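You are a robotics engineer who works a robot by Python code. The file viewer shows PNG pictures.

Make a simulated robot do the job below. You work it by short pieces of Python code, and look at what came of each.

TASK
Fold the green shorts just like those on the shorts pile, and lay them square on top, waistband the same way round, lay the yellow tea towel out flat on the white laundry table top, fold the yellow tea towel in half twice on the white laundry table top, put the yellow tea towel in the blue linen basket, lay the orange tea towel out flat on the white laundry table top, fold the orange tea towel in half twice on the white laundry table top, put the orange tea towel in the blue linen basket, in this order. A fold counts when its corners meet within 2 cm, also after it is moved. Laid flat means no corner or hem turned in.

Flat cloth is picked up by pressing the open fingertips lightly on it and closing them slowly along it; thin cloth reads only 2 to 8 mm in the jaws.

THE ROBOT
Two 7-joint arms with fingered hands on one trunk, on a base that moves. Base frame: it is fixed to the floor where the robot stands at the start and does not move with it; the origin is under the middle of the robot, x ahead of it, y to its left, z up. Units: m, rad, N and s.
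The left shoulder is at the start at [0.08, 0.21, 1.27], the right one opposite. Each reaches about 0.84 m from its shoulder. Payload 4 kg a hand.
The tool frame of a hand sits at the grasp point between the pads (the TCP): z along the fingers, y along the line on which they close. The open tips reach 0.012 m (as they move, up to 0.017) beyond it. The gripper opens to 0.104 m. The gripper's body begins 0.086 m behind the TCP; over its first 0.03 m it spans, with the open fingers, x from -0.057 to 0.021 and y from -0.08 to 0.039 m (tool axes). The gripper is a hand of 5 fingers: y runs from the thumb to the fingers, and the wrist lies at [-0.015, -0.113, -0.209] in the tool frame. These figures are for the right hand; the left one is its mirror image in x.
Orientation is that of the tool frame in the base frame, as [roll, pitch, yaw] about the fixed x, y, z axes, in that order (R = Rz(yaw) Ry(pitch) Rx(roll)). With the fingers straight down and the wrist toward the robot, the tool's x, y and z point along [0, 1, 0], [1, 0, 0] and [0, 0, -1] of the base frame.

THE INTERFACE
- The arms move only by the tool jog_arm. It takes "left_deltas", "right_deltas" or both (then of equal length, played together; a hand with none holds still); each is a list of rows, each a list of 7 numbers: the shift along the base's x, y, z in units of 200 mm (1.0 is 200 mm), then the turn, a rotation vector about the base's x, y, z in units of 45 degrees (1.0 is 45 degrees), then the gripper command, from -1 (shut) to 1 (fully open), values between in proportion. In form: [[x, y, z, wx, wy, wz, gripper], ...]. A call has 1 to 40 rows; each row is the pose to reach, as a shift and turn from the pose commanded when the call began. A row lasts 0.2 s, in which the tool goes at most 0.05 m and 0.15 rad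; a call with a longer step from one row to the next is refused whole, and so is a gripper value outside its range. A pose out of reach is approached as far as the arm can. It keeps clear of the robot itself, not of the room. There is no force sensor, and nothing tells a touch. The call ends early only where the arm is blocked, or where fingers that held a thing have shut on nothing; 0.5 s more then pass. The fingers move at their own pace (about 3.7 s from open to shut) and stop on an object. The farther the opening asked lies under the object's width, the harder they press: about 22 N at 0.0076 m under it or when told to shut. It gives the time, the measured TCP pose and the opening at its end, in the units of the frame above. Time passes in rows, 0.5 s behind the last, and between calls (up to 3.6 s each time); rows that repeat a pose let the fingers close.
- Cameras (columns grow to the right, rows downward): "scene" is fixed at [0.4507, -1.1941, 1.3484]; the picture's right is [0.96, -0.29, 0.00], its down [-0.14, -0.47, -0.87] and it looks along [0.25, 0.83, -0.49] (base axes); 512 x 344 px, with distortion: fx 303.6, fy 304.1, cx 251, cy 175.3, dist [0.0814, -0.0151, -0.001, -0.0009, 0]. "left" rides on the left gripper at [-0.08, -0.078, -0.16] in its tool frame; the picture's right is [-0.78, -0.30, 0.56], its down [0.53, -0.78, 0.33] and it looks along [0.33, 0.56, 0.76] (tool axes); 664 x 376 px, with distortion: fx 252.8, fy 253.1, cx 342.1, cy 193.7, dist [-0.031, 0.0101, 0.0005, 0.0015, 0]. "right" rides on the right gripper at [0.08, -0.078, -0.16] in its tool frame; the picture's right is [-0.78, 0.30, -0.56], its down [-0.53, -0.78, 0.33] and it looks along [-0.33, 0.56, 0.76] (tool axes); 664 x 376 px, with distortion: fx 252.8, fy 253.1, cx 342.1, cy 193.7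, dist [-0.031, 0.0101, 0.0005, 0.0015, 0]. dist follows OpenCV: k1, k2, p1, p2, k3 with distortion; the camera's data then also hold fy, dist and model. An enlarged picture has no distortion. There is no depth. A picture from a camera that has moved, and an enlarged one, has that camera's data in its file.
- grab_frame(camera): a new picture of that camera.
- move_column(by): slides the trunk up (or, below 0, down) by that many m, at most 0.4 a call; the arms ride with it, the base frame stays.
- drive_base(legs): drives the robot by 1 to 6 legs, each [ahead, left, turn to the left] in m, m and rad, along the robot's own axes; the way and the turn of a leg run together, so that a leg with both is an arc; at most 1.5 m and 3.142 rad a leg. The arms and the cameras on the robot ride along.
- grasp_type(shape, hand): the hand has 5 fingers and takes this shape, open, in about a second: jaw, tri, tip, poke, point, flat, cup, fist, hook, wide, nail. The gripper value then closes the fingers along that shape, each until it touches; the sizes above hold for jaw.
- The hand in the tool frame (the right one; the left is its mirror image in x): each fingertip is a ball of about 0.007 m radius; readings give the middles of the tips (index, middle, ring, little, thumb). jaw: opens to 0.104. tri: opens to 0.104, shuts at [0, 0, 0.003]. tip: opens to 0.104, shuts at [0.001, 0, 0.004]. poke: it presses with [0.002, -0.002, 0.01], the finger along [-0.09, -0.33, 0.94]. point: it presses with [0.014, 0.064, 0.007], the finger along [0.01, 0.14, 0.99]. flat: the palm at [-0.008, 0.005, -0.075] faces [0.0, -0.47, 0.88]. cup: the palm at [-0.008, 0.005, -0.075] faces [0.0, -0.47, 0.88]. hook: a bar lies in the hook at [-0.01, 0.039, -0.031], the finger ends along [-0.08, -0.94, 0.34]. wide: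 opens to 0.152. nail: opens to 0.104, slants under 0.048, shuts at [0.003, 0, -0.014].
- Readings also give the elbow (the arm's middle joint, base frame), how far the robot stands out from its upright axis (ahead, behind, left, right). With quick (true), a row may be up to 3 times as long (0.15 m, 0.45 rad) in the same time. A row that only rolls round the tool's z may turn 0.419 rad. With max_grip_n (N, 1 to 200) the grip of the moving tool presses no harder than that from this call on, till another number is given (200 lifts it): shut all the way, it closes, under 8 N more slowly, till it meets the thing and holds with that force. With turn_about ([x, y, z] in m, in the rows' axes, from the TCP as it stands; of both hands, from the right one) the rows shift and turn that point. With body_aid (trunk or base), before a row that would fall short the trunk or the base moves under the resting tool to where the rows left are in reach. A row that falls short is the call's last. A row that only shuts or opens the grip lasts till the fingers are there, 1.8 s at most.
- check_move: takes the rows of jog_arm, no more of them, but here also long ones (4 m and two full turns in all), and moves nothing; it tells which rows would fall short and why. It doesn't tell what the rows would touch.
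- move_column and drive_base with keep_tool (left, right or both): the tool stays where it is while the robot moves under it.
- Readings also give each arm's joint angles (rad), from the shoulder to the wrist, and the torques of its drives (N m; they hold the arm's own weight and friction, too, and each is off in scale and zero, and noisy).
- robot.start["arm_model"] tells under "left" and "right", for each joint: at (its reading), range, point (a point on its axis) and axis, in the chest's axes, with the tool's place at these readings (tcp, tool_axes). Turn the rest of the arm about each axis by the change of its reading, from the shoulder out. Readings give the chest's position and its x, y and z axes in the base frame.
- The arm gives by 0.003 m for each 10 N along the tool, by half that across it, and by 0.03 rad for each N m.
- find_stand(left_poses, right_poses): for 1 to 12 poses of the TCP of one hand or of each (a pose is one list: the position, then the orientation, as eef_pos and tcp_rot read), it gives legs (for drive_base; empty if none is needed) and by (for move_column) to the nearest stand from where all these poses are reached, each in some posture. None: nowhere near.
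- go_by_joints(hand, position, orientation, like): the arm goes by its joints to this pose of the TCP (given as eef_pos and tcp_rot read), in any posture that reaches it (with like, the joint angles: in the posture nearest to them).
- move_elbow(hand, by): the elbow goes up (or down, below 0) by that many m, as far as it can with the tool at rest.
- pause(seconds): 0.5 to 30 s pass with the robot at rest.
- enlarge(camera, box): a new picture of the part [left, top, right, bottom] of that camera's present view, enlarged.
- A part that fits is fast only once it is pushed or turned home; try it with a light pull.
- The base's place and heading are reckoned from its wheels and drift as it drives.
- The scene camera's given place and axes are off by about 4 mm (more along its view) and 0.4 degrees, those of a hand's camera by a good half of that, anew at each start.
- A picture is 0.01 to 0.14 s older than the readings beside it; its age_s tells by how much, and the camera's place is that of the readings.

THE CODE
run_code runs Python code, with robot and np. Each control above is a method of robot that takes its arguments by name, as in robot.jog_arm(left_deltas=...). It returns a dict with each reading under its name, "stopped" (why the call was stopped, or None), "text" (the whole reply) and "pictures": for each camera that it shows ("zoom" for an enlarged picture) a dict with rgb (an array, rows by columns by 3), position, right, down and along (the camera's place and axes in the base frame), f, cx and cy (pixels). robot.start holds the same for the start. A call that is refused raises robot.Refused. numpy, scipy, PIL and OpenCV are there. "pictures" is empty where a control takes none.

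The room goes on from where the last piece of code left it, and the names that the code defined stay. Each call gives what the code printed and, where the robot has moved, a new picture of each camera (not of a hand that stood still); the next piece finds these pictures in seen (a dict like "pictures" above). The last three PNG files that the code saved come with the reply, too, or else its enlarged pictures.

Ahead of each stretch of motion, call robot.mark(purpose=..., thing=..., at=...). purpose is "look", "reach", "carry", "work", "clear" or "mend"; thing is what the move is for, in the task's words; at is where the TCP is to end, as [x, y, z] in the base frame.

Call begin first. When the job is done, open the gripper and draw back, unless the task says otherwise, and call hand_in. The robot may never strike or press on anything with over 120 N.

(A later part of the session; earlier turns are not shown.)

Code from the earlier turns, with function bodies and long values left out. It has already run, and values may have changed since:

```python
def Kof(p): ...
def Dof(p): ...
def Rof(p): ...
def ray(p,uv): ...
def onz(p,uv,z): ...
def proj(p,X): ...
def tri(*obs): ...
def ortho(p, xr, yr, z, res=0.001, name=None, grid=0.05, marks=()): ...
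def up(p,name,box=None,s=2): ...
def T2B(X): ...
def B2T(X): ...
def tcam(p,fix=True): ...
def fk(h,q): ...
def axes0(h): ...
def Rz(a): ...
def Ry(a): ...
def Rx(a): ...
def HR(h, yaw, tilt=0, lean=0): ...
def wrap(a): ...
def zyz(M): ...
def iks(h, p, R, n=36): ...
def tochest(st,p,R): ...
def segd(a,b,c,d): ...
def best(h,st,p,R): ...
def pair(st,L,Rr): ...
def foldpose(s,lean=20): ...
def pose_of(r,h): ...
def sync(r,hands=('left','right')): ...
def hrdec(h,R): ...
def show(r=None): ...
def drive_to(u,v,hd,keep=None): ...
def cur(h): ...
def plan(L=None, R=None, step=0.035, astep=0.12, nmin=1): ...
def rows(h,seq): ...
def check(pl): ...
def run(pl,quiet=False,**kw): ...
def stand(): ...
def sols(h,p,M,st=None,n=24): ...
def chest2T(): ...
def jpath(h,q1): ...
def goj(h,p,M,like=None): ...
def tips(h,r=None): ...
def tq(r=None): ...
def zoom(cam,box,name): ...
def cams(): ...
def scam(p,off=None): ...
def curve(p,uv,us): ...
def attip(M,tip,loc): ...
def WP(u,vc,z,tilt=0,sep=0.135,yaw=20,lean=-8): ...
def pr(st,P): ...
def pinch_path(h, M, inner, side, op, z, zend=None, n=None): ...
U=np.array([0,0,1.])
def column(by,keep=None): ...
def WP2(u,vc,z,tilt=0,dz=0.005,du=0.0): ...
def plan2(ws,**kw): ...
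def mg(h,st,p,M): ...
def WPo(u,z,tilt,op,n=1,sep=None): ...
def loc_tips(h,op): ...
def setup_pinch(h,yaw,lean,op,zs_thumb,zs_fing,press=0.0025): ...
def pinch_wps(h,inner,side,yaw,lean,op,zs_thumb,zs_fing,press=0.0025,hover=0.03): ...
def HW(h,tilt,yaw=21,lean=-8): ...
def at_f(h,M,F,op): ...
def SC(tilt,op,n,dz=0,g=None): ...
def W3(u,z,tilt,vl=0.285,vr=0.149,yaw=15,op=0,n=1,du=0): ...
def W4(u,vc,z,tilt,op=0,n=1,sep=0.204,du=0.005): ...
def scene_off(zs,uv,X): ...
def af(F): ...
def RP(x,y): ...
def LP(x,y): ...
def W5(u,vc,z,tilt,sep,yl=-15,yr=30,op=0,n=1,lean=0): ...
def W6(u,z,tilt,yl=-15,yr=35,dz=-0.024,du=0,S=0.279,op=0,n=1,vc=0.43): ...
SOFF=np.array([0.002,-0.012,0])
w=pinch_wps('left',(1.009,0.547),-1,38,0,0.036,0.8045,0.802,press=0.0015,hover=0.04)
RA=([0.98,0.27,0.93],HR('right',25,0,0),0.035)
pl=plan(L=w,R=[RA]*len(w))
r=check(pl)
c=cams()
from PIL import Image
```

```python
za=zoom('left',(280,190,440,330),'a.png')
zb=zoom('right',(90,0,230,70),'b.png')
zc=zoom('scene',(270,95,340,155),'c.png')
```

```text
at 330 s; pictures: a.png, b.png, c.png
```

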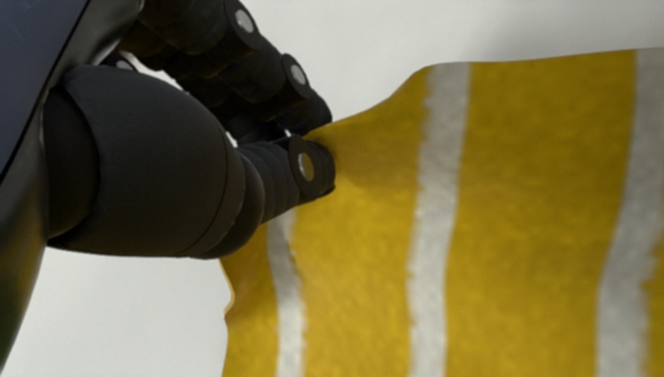

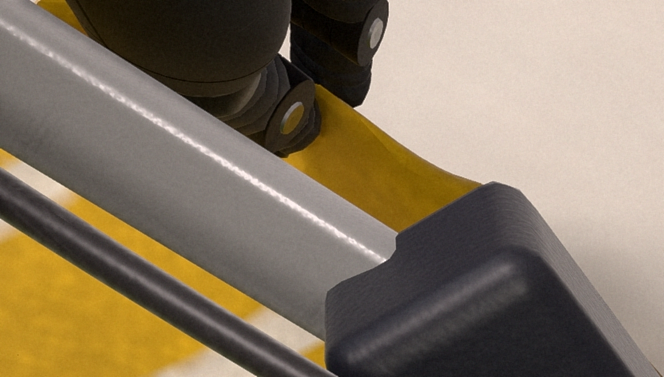

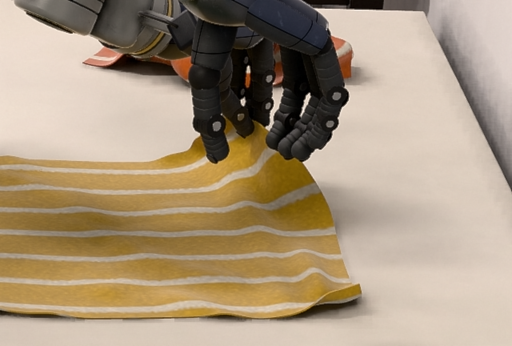

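```python
M=HR('left',38,35,0)
pl=plan(L=[([0.992,0.533,0.842],M,0,3),([0.975,0.520,0.826],M,0,3),([0.962,0.510,0.820],M,0,2)])
r=check(pl); print(r['text'][:200])
robot.mark(purpose='mend',thing='yellow tea towel',at=T2B([0.962,0.510,0.820]).tolist())
run(pl)
za=zoom('left',(260,160,480,340),'a.png')
zb=zoom('right',(60,0,260,110),'b.png')
zc=zoom('scene',(270,95,340,155),'c.png')
```

```text
8 rows: every row is in reach
left fingertips at the last pose, as now bent (base frame): [[1.093, 0.101, 0.819], [1.087, 0.116, 0.82], [1.076, 0.13, 0.82], [1.066, 0.143, 0.831], [1.08, 0.102, 0.812]]
every row is in reach
left fingertips at the last pose, as now bent (base frame): [[1.093, 0.101, 0.819], [1.087, 0.116, 0.82], [1.076, 0.13, 0.82], [1.066, 0.143, 0.831], [1.08, 0.102, 0.812]]
t 332.4 stopped None base [0.3955 0.4362] -0.13 chest z 1.2706
left T [0.9621 0.51   0.8197] err mm [ 0.1 -0.  -0.3] rot err 0.1 open 0.0 q [-0.276, 0.503, -0.805, 0.874, -0.902, -1.461, 1.864] elbow [0.6056 0.6232 1.001 ]
right T [0.9807 0.2696 0.93  ] err mm [ 0.7 -0.4  0. ] rot err 0.3 open 0.0352 q [0.428, 0.613, -0.581, 1.428, 0.49, -1.311, -0.23] elbow [0.6145 0.1496 1.016 ]
at 332 s; pictures: scene, left, a.png, b.png, c.png
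```

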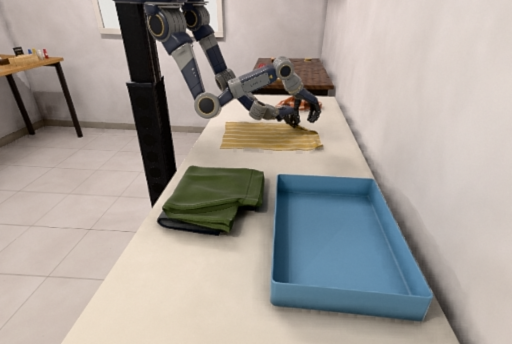

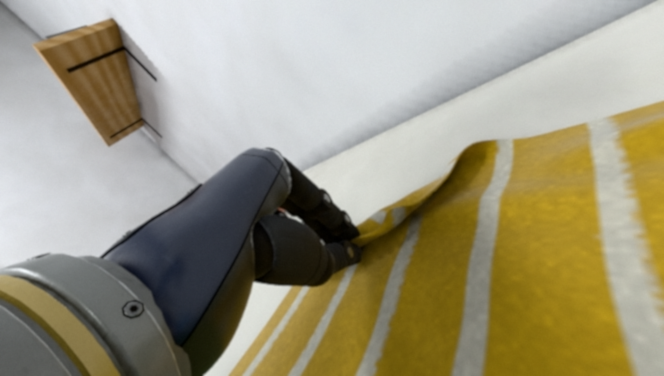

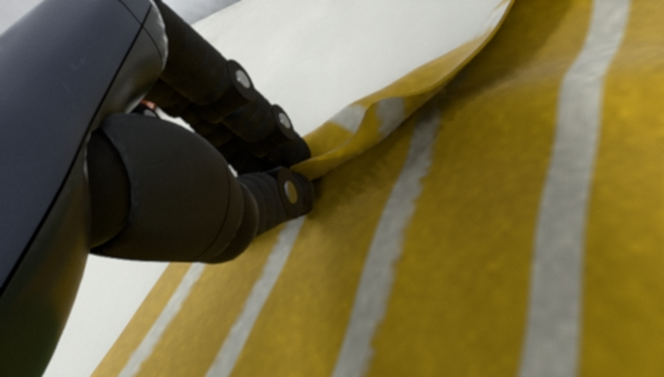

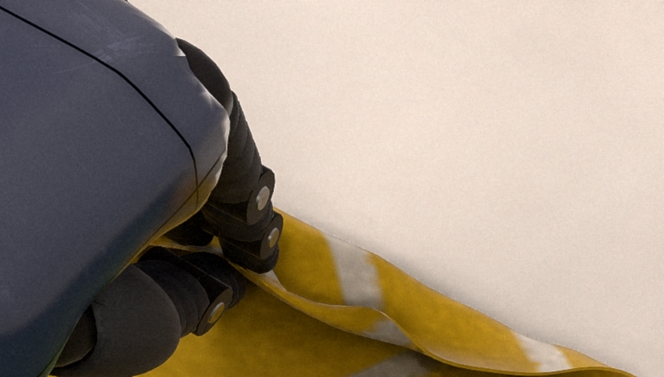

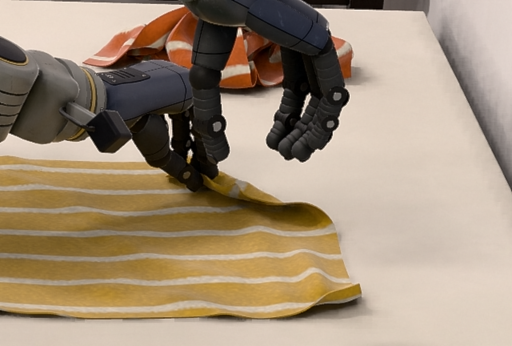

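```python
za=zoom('left',(320,200,420,270),'a.png')
zb=zoom('right',(90,50,190,110),'b.png')
zc=zoom('scene',(284,112,314,134),'c.png')
```

```text
at 332 s; pictures: a.png, b.png, c.png
```

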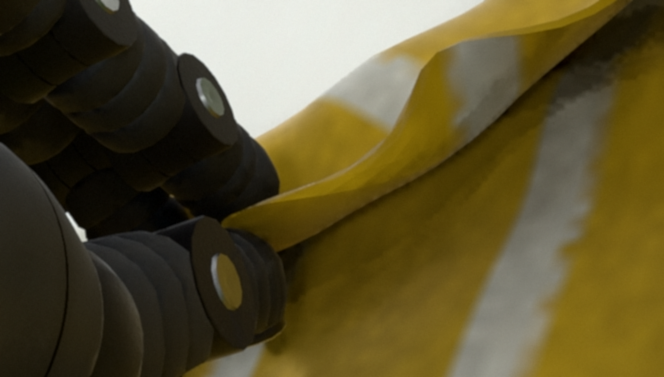

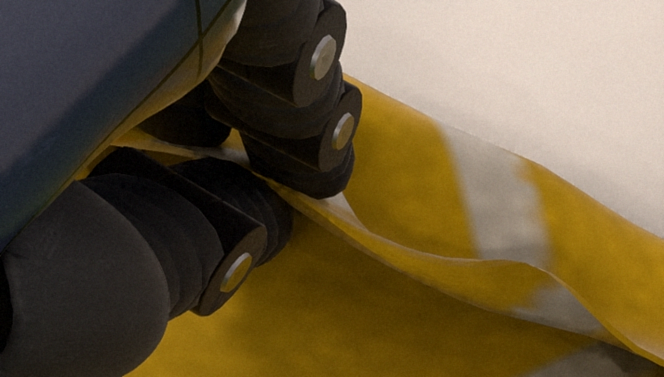

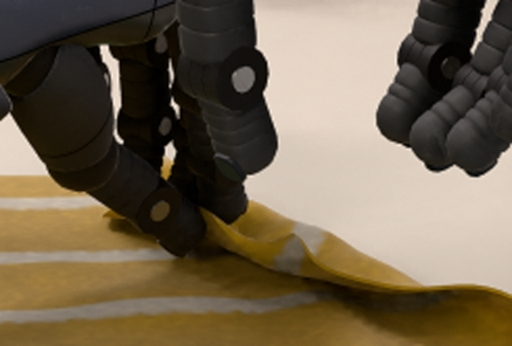

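```python
M=HR('left',38,35,0)
pl=plan(L=[([0.962,0.510,0.827],M,0.028,5),([0.950,0.500,0.832],M,0.035,2),([0.95,0.50,0.87],HR('left',38,15,0),0.04,3),([0.975,0.525,0.90],HR('left',38,0,0),0.04,3)])
r=check(pl); print(r['text'][:100])
robot.mark(purpose='clear',thing='yellow tea towel',at=T2B([0.975,0.525,0.90]).tolist())
run(pl)
za=zoom('left',(260,160,520,360),'a.png')
zb=zoom('right',(60,0,300,140),'b.png')
zc=zoom('scene',(270,100,340,155),'c.png')
```

```text
13 rows: every row is in reach
left fingertips at the last pose, as now bent (base frame): [[1.108, 0.109, 0.895], [1.103, 0.124, 0.896], [1.094, 0.139, 0.9], [1.091, 0.154, 0.913], [1.094, 0.11, 0.896]]
every row is in reach
left fingertips at the last pose, as now bent (base frame): [[1.108, 0.109, 0.
t 335.6 stopped None base [0.3955 0.4362] -0.13 chest z 1.2708
left T [0.9747 0.5251 0.9002] err mm [-0.3  0.1  0.2] rot err 0.2 open 0.0412 q [-0.099, 0.651, -0.536, 1.241, -0.29, -1.588, 1.197] elbow [0.6422 0.6394 1.022 ]
right T [0.9805 0.2698 0.9301] err mm [ 0.5 -0.2  0.1] rot err 0.3 open 0.0352 q [0.429, 0.613, -0.581, 1.429, 0.49, -1.311, -0.23] elbow [0.6145 0.1496 1.016 ]
at 336 s; pictures: scene, left, a.png, b.png, c.png
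```

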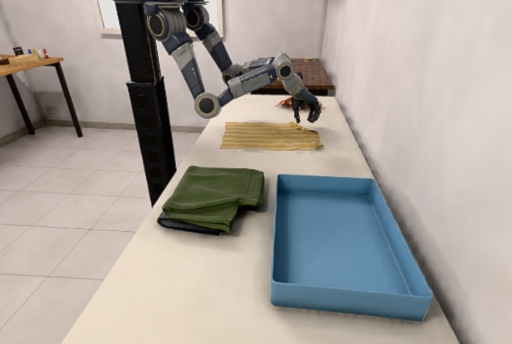

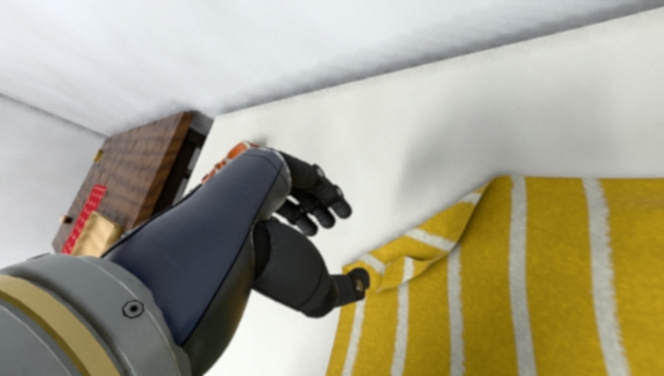

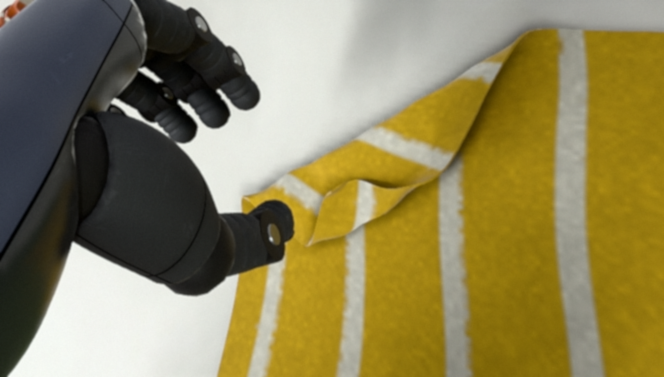

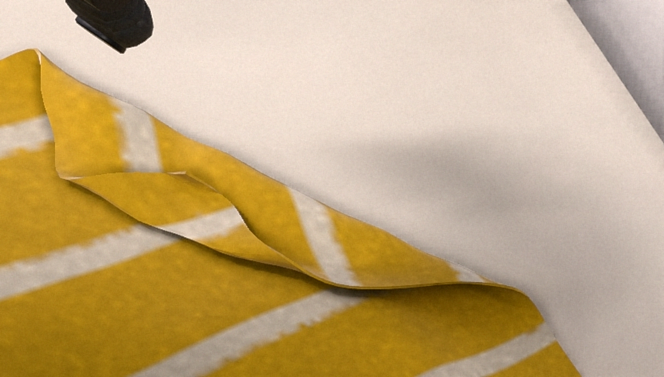

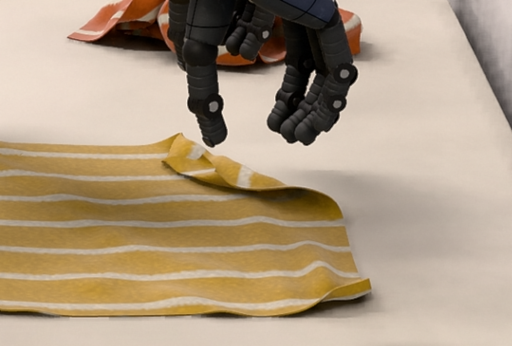

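```python
pts={'corner':((358,180),(188,172)),'foldL':((308,244),(62,178)),'stripe1 at hem':((366,183),(236,208)),'foldR':((440,174),(320,280)),'bigL':((245,197),(37,50)),'bigR':((530,30),(528,292))}
for k,(a,b) in pts.items(): print(k,tri((za,a),(zb,b)))
c=cams()
zr=zoom('right',(260,140,380,260),'b.png')
ortho(c['left'],(0.85,1.12),(0.30,0.65),0.808,0.0005,'a.png',grid=0.02)
ortho(c['right'],(0.85,1.12),(0.20,0.65),0.808,0.0005,'c.png',grid=0.02)
```

```text
corner (array([0.9696, 0.5087, 0.8362]), [0.0078, 0.0078])
foldL (array([0.9367, 0.5363, 0.8112]), [0.0017, 0.0017])
stripe1 at hem (array([0.9749, 0.5047, 0.8252]), [0.0013, 0.0013])
foldR (array([0.9865, 0.4719, 0.8204]), [0.0015, 0.0015])
bigL (array([0.9521, 0.5745, 0.8253]), [0.0017, 0.0017])
bigR (array([1.0598, 0.4397, 0.8264]), [0.0005, 0.0005])
at 336 s; pictures: b.png, a.png, c.png
```

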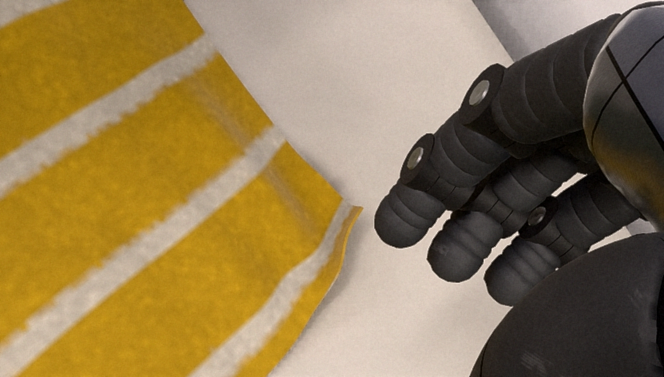

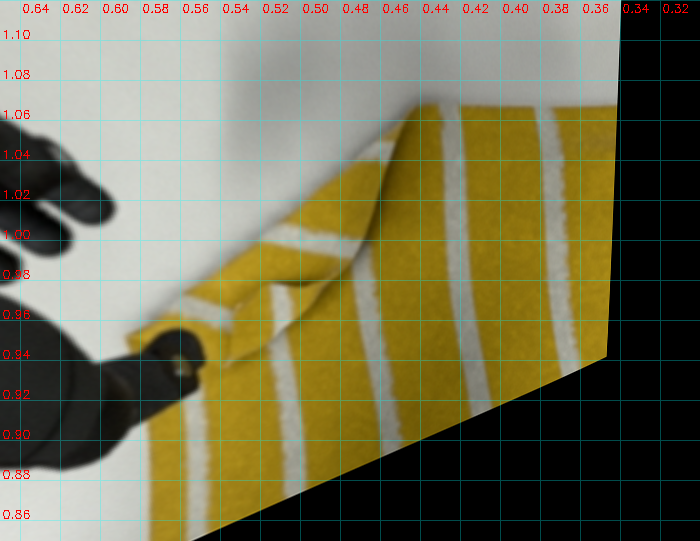

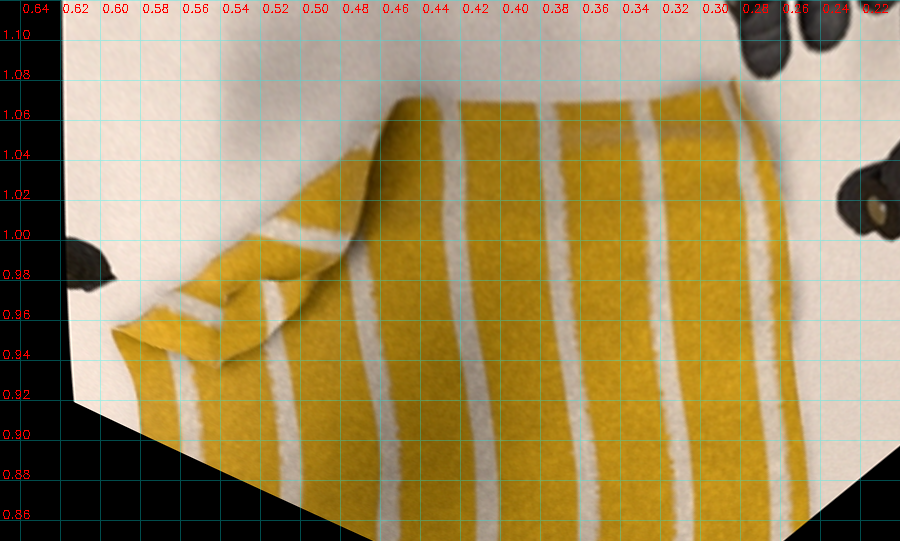

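```python
print('corner',tri((za,(323,196)),(zb,(188,172))))
print('edge mid',tri((za,(345,183)),(zb,(215,187))))
print('FR corner',tri((zr,(363,208)),(zc,(370,279))))
print(onz(zr,(363,208),0.82),onz(zr,(342,198),0.806),onz(zr,(325,298),0.806),onz(zr,(343,265),0.815))
p,M,g=cur('left'); print(g,(tips('left')-p)@M)
p,M,g=cur('right'); print(g,(tips('right')-p)@M)
za2=zoom('left',(340,230,460,310),'a.png')
zb2=zoom('right',(60,10,200,115),'b.png')
zc2=zoom('scene',(300,130,330,155),'c.png')
```

```text
corner (array([0.9657, 0.5223, 0.8282]), [0.0018, 0.0018])
edge mid (array([0.9731, 0.5154, 0.8245]), [0.0007, 0.0007])
FR corner (array([1.06  , 0.2837, 0.8313]), [0.0045, 0.0045])
[1.0739 0.2828 0.82  ] [1.078  0.2907 0.806 ] [1.0415 0.2624 0.806 ] [1.0523 0.2693 0.815 ]
0.04 [[-0.0063  0.0265  0.0035]
 [ 0.0107  0.0266  0.0036]
 [ 0.0286  0.0276 -0.0002]
 [ 0.0431  0.0297 -0.0126]
 [ 0.     -0.0285  0.0021]]
0.035 [[ 0.0058  0.0248  0.0042]
 [-0.012   0.0242  0.0038]
 [-0.0286  0.0251 -0.    ]
 [-0.0438  0.0265 -0.0123]
 [-0.0013 -0.0248  0.0029]]
at 336 s; pictures: a.png, b.png, c.png
```

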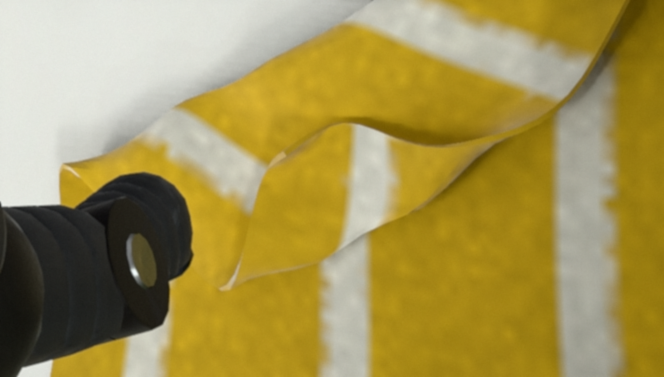

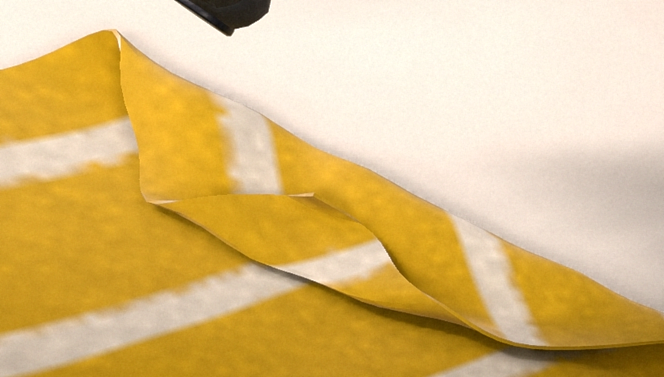

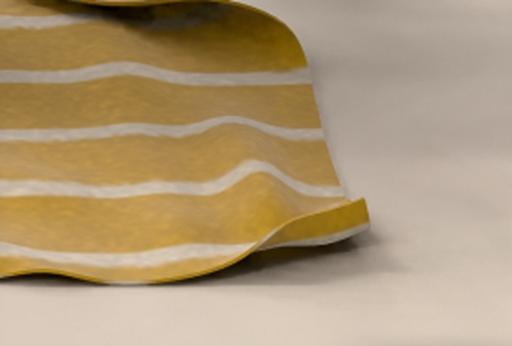

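```python
def two_tip(h,yaw,lean,op,Pt,zf):
    # pose with the thumb centre at Pt and the lower of index/middle centres at height zf
    L=loc_tips(h,op).copy(); L[3,2]=0.0025; L[:2,2]=0.0038
    ts=np.arange(-25,25,0.1); e=[]
    for t in ts:
        z=(L@HR(h,yaw,t,lean).T)[:,2]; e.append(abs(z[:2].min()-z[3]-(zf-Pt[2])))
    M=HR(h,yaw,ts[int(np.argmin(e))],lean); return np.array(Pt)-M@L[3],M
def spread_wps(h,yaw,lean,Pt,op0,op1,zf0,zf1,dop=0.0042):
    n=int(np.ceil(abs(op1-op0)/dop)); out=[]
    for i in range(n+1):
        s=i/n; op=op0+(op1-op0)*s; p,M=two_tip(h,yaw,lean,op,Pt,zf0+(zf1-zf0)*s); out.append((p,M,op))
    return out
yaw=35; d=np.array([np.cos(np.radians(yaw)),np.sin(np.radians(yaw)),0])
F=np.array([0.9652,0.5163,0])   # point of the thumb-finger line level with the two fingertips
op0=0.018
Pt=F-d*(op0+0.015); Pt[2]=0.8068
ws=spread_wps('left',yaw,0,Pt,op0,0.104,0.8105,0.8085)
p0,M0,_=ws[0]
print(p0,(loc_tips('left',op0)@M0.T+p0).round(4)); print((loc_tips('left',0.104)@ws[-1][1].T+ws[-1][0]).round(4))
pl=plan(L=[(p0-0.006*d+0.035*U,M0,op0,5),(p0-0.003*d+0.014*U,M0,op0,2),(p0,M0,op0,3),(p0,M0,op0,1)])
print(check(pl)['text'][:60])
robot.mark(purpose='mend',thing='yellow tea towel',at=T2B(p0).tolist())
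run(pl); print(tips('left'))
za=zoom('left',(300,190,460,310),'a.png')
zb=zoom('right',(60,10,200,115),'b.png')
```

```text
[0.9512 0.5065 0.8118] [[0.9685 0.5113 0.8103]
 [0.9591 0.5248 0.8099]
 [0.9501 0.5381 0.8149]
 [0.9382 0.4974 0.8064]]
[[1.0391 0.5607 0.8082]
 [1.0296 0.5742 0.8078]
 [1.0212 0.5878 0.8127]
 [0.9382 0.4974 0.8064]]
11 rows: every row is in reach
left fingertips at the last pose, as now bent (base frame): [[1.101, 0.104, 0.812], [1.097, 0.121, 0.812], [1.094, 0.138, 0.816], [1.09, 0.152, 0.828], [1.046, 0.098, 0.805]]
every row is in reach
left fingertips at the last pose, as n
t 338.0 stopped None base [0.3955 0.4362] -0.13 chest z 1.2709
left T [0.9509 0.5055 0.8142] err mm [-0.3 -1.   2.4] rot err 0.2 open 0.0191 q [-0.155, 0.489, -0.639, 1.122, -0.506, -1.37, 1.436] elbow [0.6008 0.6374 0.999 ]
right T [0.9798 0.2696 0.9305] err mm [-0.2 -0.4  0.5] rot err 0.3 open 0.0352 q [0.428, 0.613, -0.581, 1.428, 0.49, -1.309, -0.23] elbow [0.6145 0.1496 1.016 ]
[[0.9679 0.51   0.8126]
 [0.9582 0.5237 0.8132]
 [0.9484 0.5379 0.8168]
 [0.9401 0.5511 0.8288]
 [0.9372 0.4967 0.8089]]
at 338 s; pictures: scene, left, a.png, b.png
```

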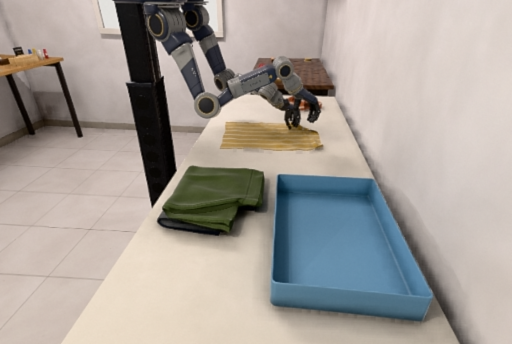

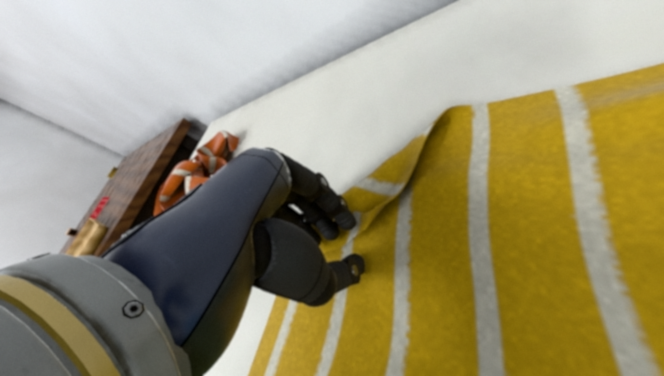

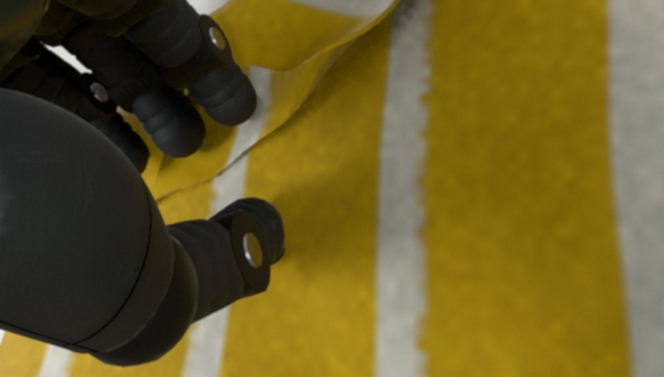

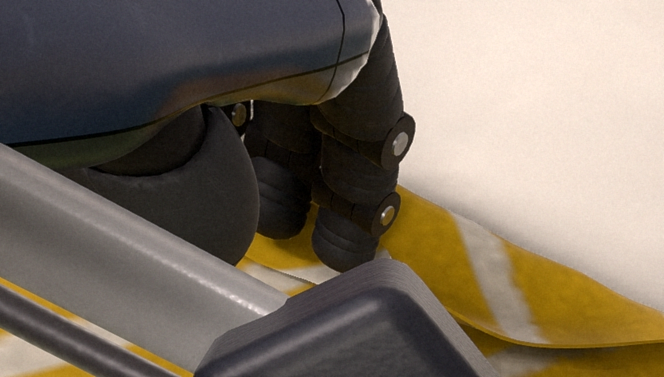

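```python
pl=plan(L=ws[1:12])
robot.mark(purpose='mend',thing='yellow tea towel',at=T2B(ws[-1][0]).tolist())
run(pl); print(tips('left'))
za=zoom('left',(260,150,460,310),'a.png')
zb=zoom('right',(60,0,260,130),'b.png')
```

```text
t 340.6 stopped None base [0.3955 0.4362] -0.13 chest z 1.2708
left T [0.9709 0.5192 0.8133] err mm [ 0.9 -0.5  2. ] rot err 0.3 open 0.0665 q [-0.117, 0.548, -0.581, 1.072, -0.382, -1.328, 1.321] elbow [0.6158 0.6404 1.006 ]
right T [0.9798 0.27   0.9305] err mm [-0.2 -0.   0.5] rot err 0.3 open 0.0352 q [0.428, 0.611, -0.581, 1.431, 0.489, -1.311, -0.229] elbow [0.6145 0.1496 1.016 ]
[[1.0062 0.5365 0.8115]
 [0.9964 0.5506 0.8105]
 [0.987  0.5637 0.8155]
 [0.9798 0.5773 0.8271]
 [0.9351 0.4937 0.8074]]
at 341 s; pictures: scene, left, a.png, b.png
```

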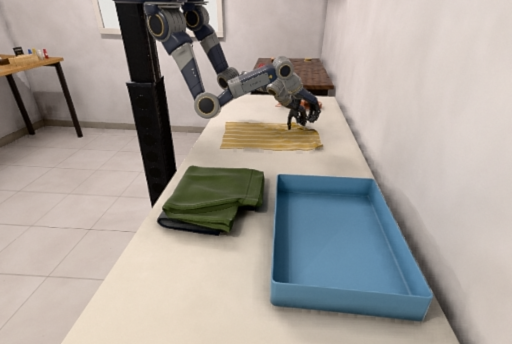

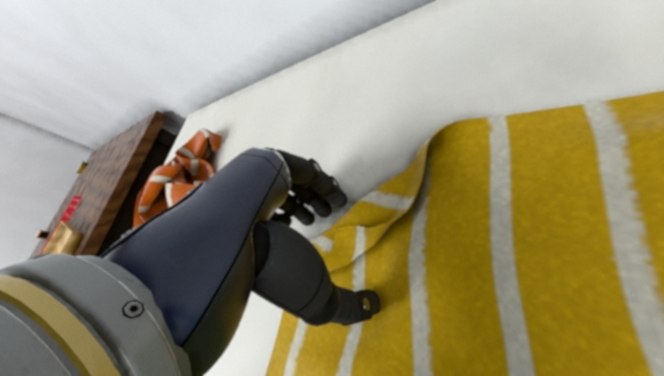

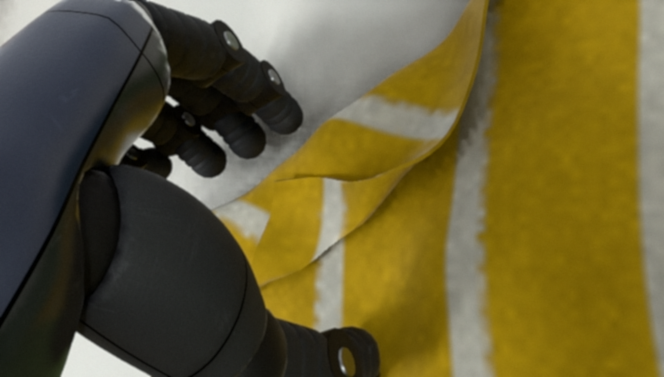

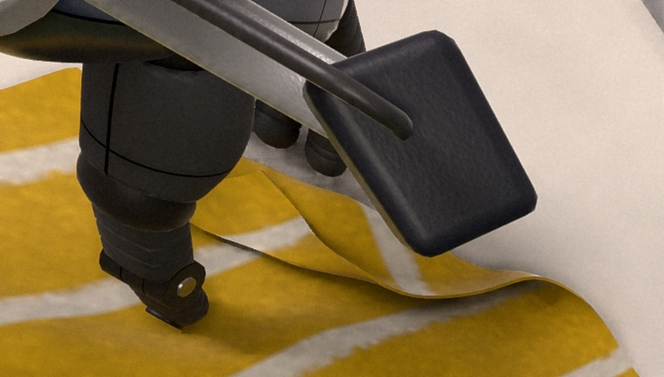

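```python
p,M,g=cur('left')
pl=plan(L=[(p+0.025*U,M,g,2),([0.955,0.51,0.85],HR('left',35,1,0),0.018,9)])
robot.mark(purpose='mend',thing='yellow tea towel',at=T2B([0.955,0.51,0.85]).tolist())
run(pl)
za=zoom('left',(300,180,460,300),'a.png')
zb=zoom('right',(60,10,200,115),'b.png')
zc=zoom('scene',(280,112,325,146),'c.png')
```

```text
t 343.3 stopped None base [0.3955 0.4362] -0.13 chest z 1.2708
left T [0.955  0.51   0.8501] err mm [ 0.  -0.   0.1] rot err 0.3 open 0.0207 q [-0.106, 0.552, -0.597, 1.215, -0.339, -1.475, 1.269] elbow [0.6173 0.6421 1.007 ]
right T [0.9799 0.2701 0.9304] err mm [-0.1  0.1  0.4] rot err 0.3 open 0.0352 q [0.428, 0.611, -0.581, 1.431, 0.489, -1.311, -0.229] elbow [0.6145 0.1496 1.016 ]
at 343 s; pictures: scene, left, a.png, b.png, c.png
```

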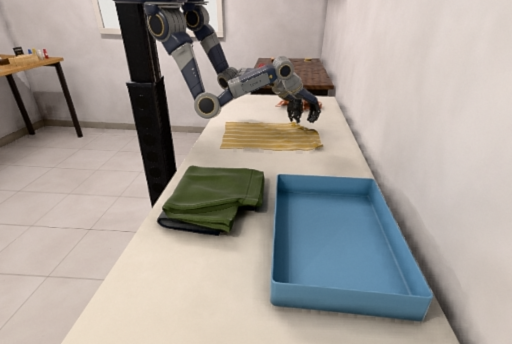

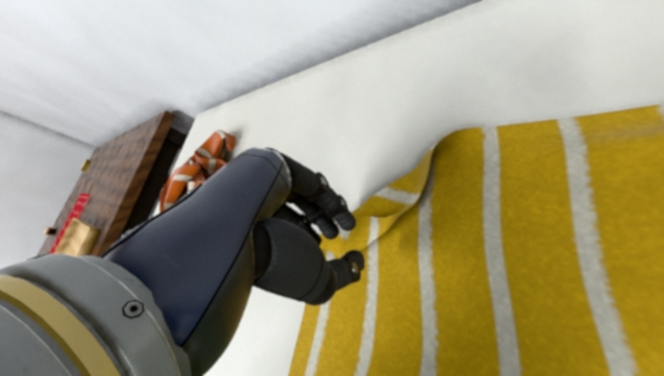

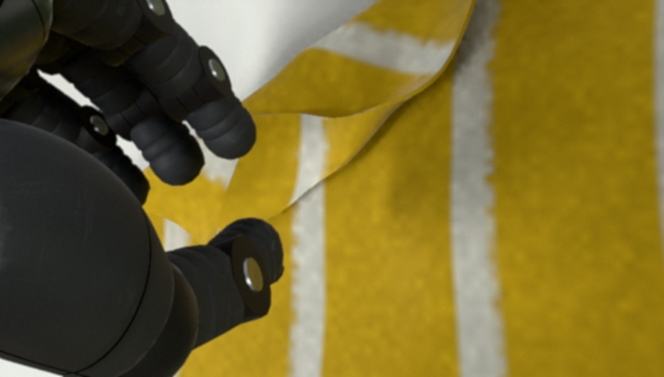

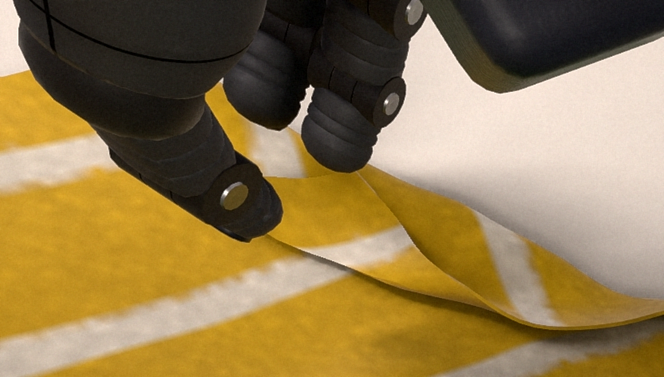

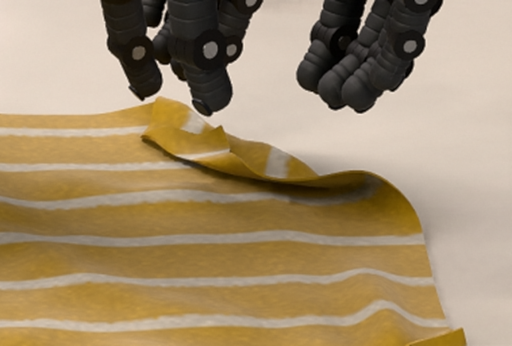

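```python
pts={'corner':((248,113),(357,170)),'stripe hem':((313,116),(410,237)),'stripe fold':((305,195),(325,257)),'foldR':((400,103),(490,308))}
for k,(a,b) in pts.items(): print(k,tri((za,a),(zb,b)))
print(onz(za,(240,105),0.806),onz(za,(315,45),0.806))
```

```text
corner (array([0.9777, 0.5208, 0.834 ]), [0.0012, 0.0012])
stripe hem (array([0.979 , 0.5012, 0.8315]), [0.0004, 0.0004])
stripe fold (array([0.9589, 0.5031, 0.8257]), [0.0009, 0.0009])
foldR (array([0.9855, 0.4778, 0.829 ]), [0.001, 0.001])
[0.9878 0.5431 0.806 ] [1.0085 0.5197 0.806 ]
at 343 s; pictures: none, as the robot has not moved
```

```python
c=cams()
print(c['left']['position'],c['right']['position'],zc['position'])
print(SOFF)
# reference: far hem at stripe 4 (flat on table)
print('ref left',onz(c['left'],(489,127),0.804),onz(c['left'],(565,118),0.804),'scene',onz(zc,(423,239),0.804),onz(zc,(433,284),0.804))
print('ref left edge',onz(c['left'],(298,330),0.804),'scene',onz(zc,(30,114),0.804))
for k,a,b in(('corner',(248,113),(223,126)),('stripe hem',(313,116),(229,152)),('stripe fold',(305,195),(182,157))): print(k,tri((za,a),(zc,b)))
```

```text
[0.9345 0.3973 1.0075] [0.8758 0.3112 1.0905] [ 0.8734 -0.9307  1.3484]
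[ 0.002 -0.012  0.   ]
ref left [1.0688 0.4254 0.804 ] [1.0679 0.3776 0.804 ] scene [1.0565 0.4464 0.804 ] [1.0561 0.3923 0.804 ]
ref left edge [0.869  0.5777 0.804 ] scene [0.8715 0.5987 0.804 ]
corner (array([0.9717, 0.52  , 0.8313]), [0.0071, 0.0071])
stripe hem (array([0.9743, 0.504 , 0.8239]), [0.0068, 0.0068])
stripe fold (array([0.9529, 0.5056, 0.8191]), [0.0073, 0.0073])
at 343 s; pictures: none, as the robot has not moved
```

```python
F=np.array([0.9670,0.5115,0]); op0=0.018
Pt=F-d*(op0+0.015); Pt[2]=0.8062
ws=spread_wps('left',yaw,0,Pt,op0,0.104,0.8072,0.8065)
p0,M0,_=ws[0]
pl=plan(L=[(p0-0.002*d+0.014*U,M0,op0,2),(p0,M0,op0,3),(p0,M0,op0,1)]+ws[1:8])
robot.mark(purpose='mend',thing='yellow tea towel',at=T2B(ws[-1][0]).tolist())
run(pl); print(tips('left'))
za=zoom('left',(260,150,460,310),'a.png')
zb=zoom('right',(60,0,260,130),'b.png')
```

```text
t 346.4 stopped None base [0.3955 0.4362] -0.13 chest z 1.2709
left T [0.9666 0.51   0.8128] err mm [ 1.5 -0.2  3.1] rot err 0.2 open 0.0504 q [-0.129, 0.559, -0.593, 1.066, -0.356, -1.347, 1.335] elbow [0.6188 0.6384 1.008 ]
right T [0.9797 0.2701 0.9305] err mm [-0.3  0.1  0.5] rot err 0.3 open 0.0352 q [0.428, 0.611, -0.581, 1.429, 0.489, -1.311, -0.229] elbow [0.6145 0.1496 1.016 ]
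[[0.9944 0.5227 0.8094]
 [0.9861 0.5376 0.8092]
 [0.9759 0.5515 0.8136]
 [0.968  0.5641 0.8253]
 [0.9386 0.4894 0.8088]]
at 346 s; pictures: scene, left, a.png, b.png
```

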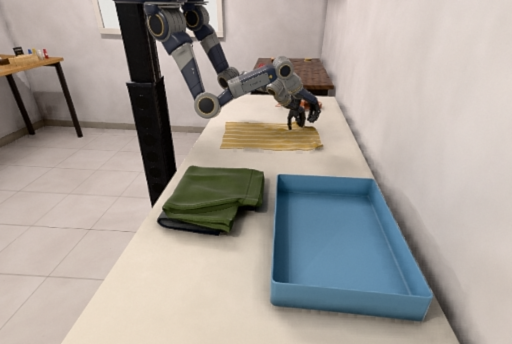

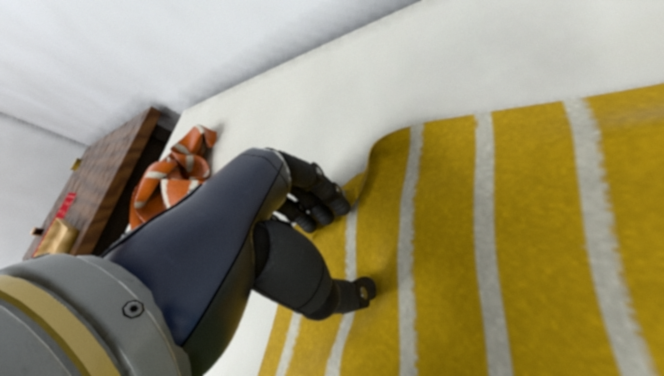

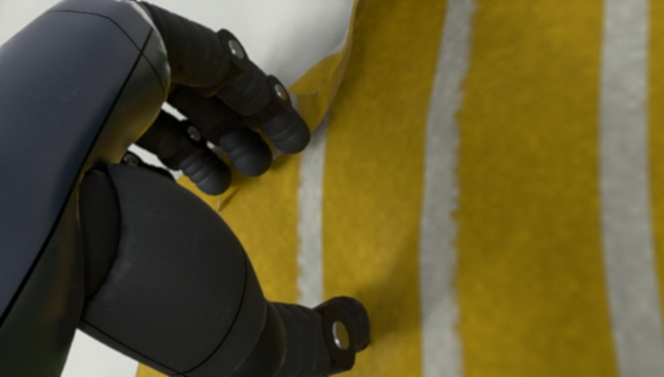

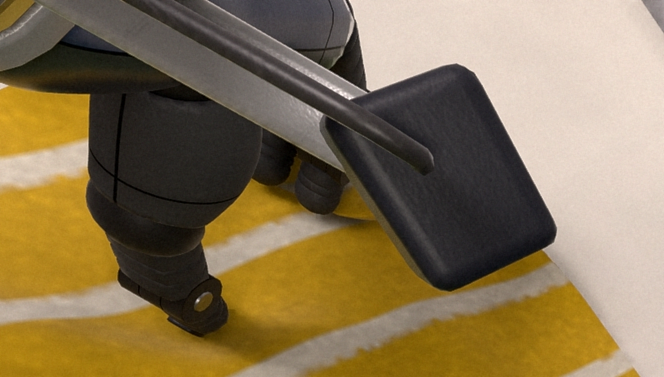

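```python
pl=plan(L=ws[8:])
run(pl); print(tips('left'))
za=zoom('left',(240,120,460,330),'a.png')
zb=zoom('right',(60,0,300,150),'b.png')
zc=zoom('scene',(280,112,330,152),'c.png')
```

```text
t 349.7 stopped None base [0.3955 0.4362] -0.13 chest z 1.2708
left T [0.9883 0.5265 0.8103] err mm [-0.4 -0.2  0.8] rot err 0.4 open 0.104 q [-0.108, 0.611, -0.571, 0.984, -0.323, -1.295, 1.29] elbow [0.6323 0.6397 1.015 ]
right T [0.9799 0.2699 0.9304] err mm [-0.1 -0.1  0.4] rot err 0.3 open 0.0352 q [0.428, 0.611, -0.581, 1.431, 0.489, -1.311, -0.229] elbow [0.6145 0.1496 1.016 ]
[[1.0395 0.5551 0.8091]
 [1.0316 0.5696 0.8076]
 [1.0209 0.583  0.8115]
 [1.0102 0.5944 0.8304]
 [0.9387 0.4928 0.8087]]
at 350 s; pictures: scene, left, a.png, b.png, c.png
```

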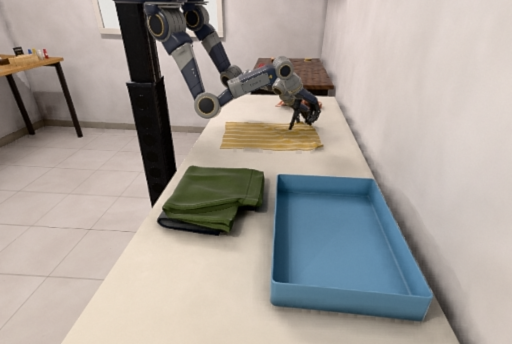

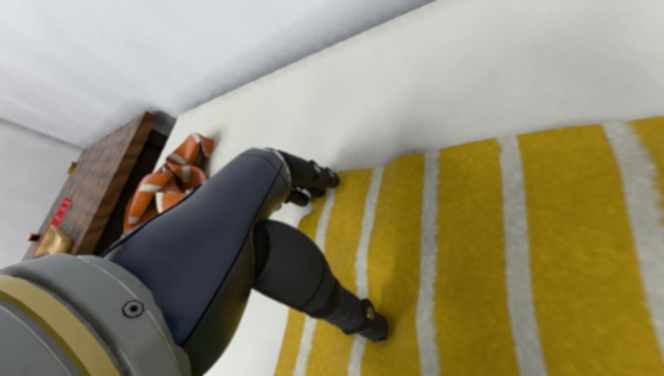

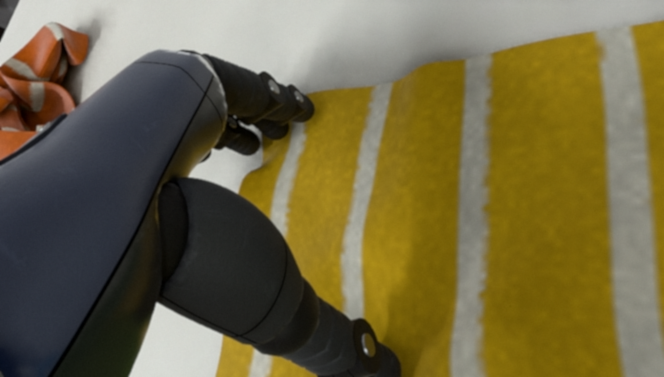

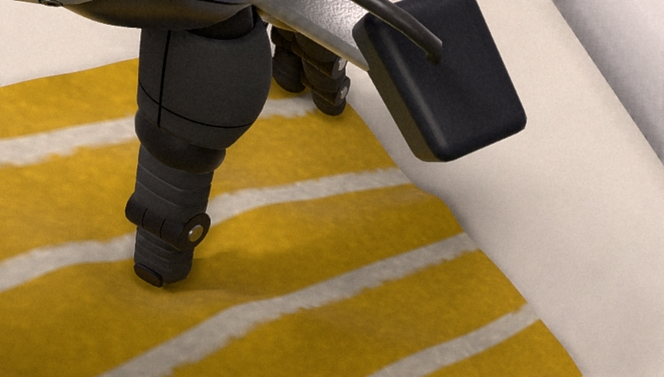

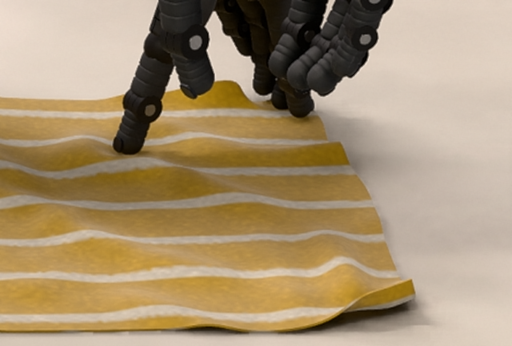

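```python
p,M,g=cur('left')
Fm=p+M@loc_tips('left',g)[1]; print(Fm)
ML=HR('left',35,-3,0)
FL=np.array([Fm[0]+0.013,Fm[1]+0.006,0.8062])
pL1=at_f('left',ML,[Fm[0],Fm[1],0.8062],g); pL2=at_f('left',ML,FL,g)
MR=HR('right',45,-12,0); op=0.02
fR=lambda F,n=1:(at_f('right',MR,F,op),MR,op,n)
Ls=[(pL1,ML,g,2),(pL2,ML,g,3),(pL2,ML,g),(pL2,ML,g),(pL2,ML,g)]
Rs=[fR([1.02,0.305,0.875],3),fR([1.030,0.322,0.83],3),fR([1.035,0.316,0.8100],3),fR([1.066,0.272,0.8095],7),fR([1.068,0.270,0.8072],1)]
Ls+= [(pL2,ML,g)]; Rs+=[fR([1.075,0.261,0.8072],3)]
pl=plan(L=Ls,R=Rs)
r=check(pl); print(r['text'][:300])
```

```text
[1.0314 0.5694 0.806 ]
21 rows: every row is in reach
left fingertips at the last pose, as now bent (base frame): [[1.188, 0.116, 0.808], [1.186, 0.133, 0.807], [1.181, 0.149, 0.811], [1.177, 0.164, 0.83], [1.071, 0.096, 0.816]]
right fingertips at the last pose, as now bent (base frame): [[1.093, -0.153, 0.806], [1.099, -0.168, 0.806], [1.107, -0.183, 0.81], [1.117, -0.196, 0.822], [1.051, -0.177, 0.818]]
every row is in reach
left fingertips at the last pose, as now bent (base frame): [[1.188, 0.116, 0.808], [1.186, 0.133, 0.807], [1.181, 0.149, 0.811], [1.177, 0.164, 0.83], [1.071, 0.096, 0.816]]
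right fingertips at the last pose, as now bent (base frame): [[1.093, -0.153, 0.806], [1.099, -0.168, 0
at 350 s; pictures: scene
```

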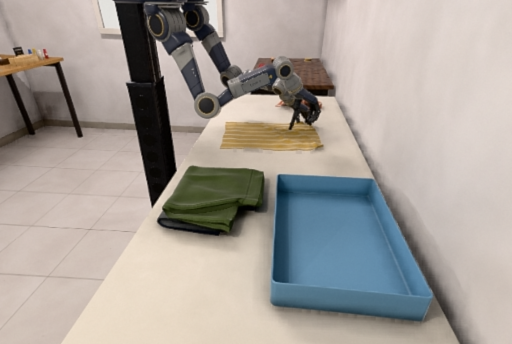

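```python
robot.mark(purpose='work',thing='yellow tea towel',at=T2B(Rs[-1][0]).tolist())
run(pl); print(tips('left')); print(tips('right'))
za=zoom('left',(240,100,664,340),'a.png')
zb=zoom('right',(200,120,440,320),'b.png')
zc=zoom('scene',(270,108,335,156),'c.png')
```

```text
t 355.1 stopped None base [0.3955 0.4362] -0.13 chest z 1.2708
left T [1.0023 0.5329 0.8143] err mm [0.3 0.  0.6] rot err 0.4 open 0.0987 q [-0.096, 0.667, -0.531, 0.929, -0.239, -1.279, 1.216] elbow [0.6463 0.64   1.025 ]
right T [1.056  0.2564 0.8157] err mm [-0.2 -0.6  0.6] rot err 0.2 open 0.0191 q [0.138, 1.035, -0.527, 0.323, 0.806, -1.016, -0.892] elbow [0.7204 0.1815 1.103 ]
[[1.0534 0.5614 0.8092]
 [1.0446 0.5754 0.8078]
 [1.0349 0.5894 0.8113]
 [1.0242 0.6026 0.8304]
 [0.954  0.499  0.815 ]]
[[1.0639 0.2717 0.8078]
 [1.0744 0.2596 0.8085]
 [1.0871 0.2502 0.8115]
 [1.1016 0.2402 0.8235]
 [1.0429 0.2441 0.8163]]
at 355 s; pictures: scene, right, left, a.png, b.png, c.png
```

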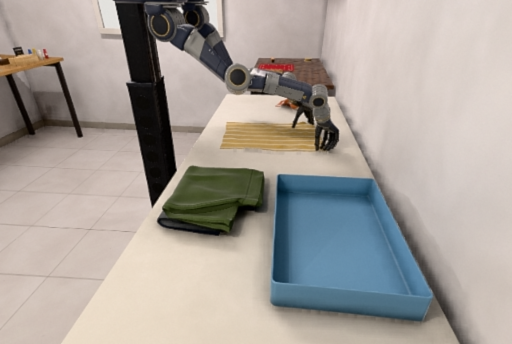

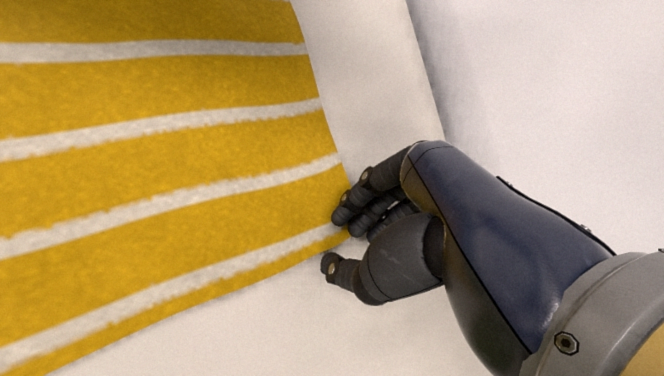

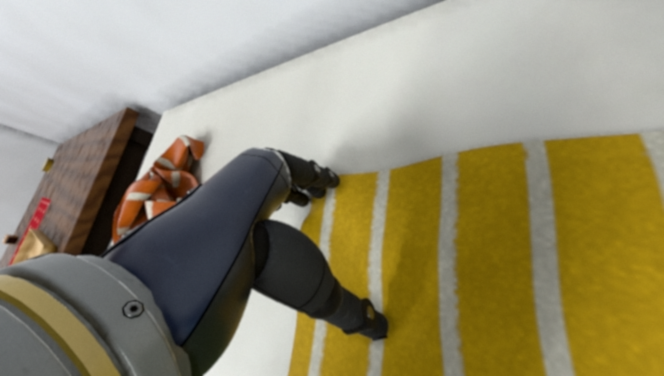

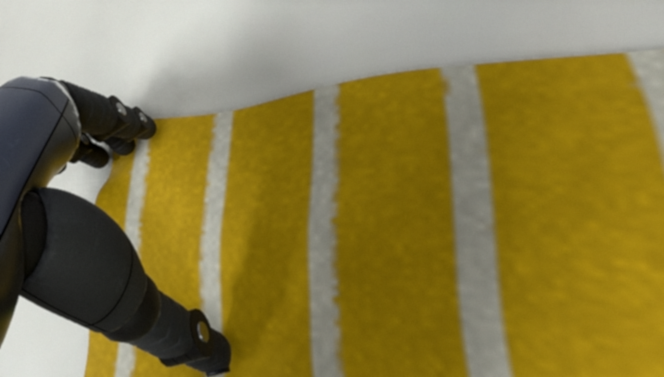

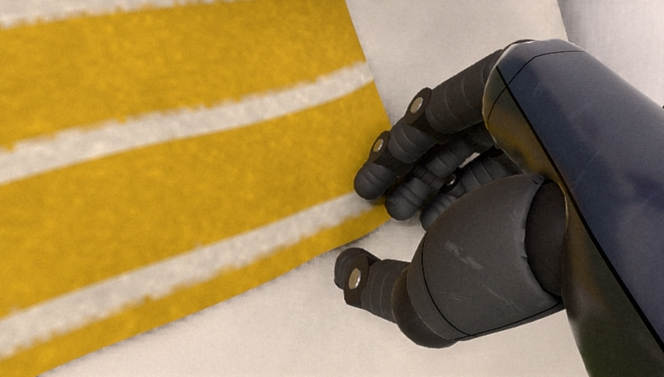

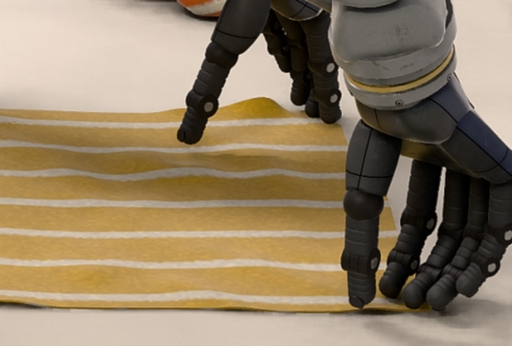

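```python
c=cams()
a=ortho(c['left'],(0.90,1.12),(0.22,0.64),0.803,0.0006,None,grid=0.02)
b=ortho(c['right'],(0.90,1.12),(0.22,0.64),0.803,0.0006,None,grid=0.02)
Image.fromarray(np.vstack([a,b])).save('a.png')
zc=zoom('scene',(210,108,340,160),'b.png')
ortho(scam(zc,np.array([0.012,-0.019,0])),(0.55,1.12),(0.15,0.7),0.803,0.0008,'c.png')
```

```text
at 355 s; pictures: a.png, b.png, c.png
```

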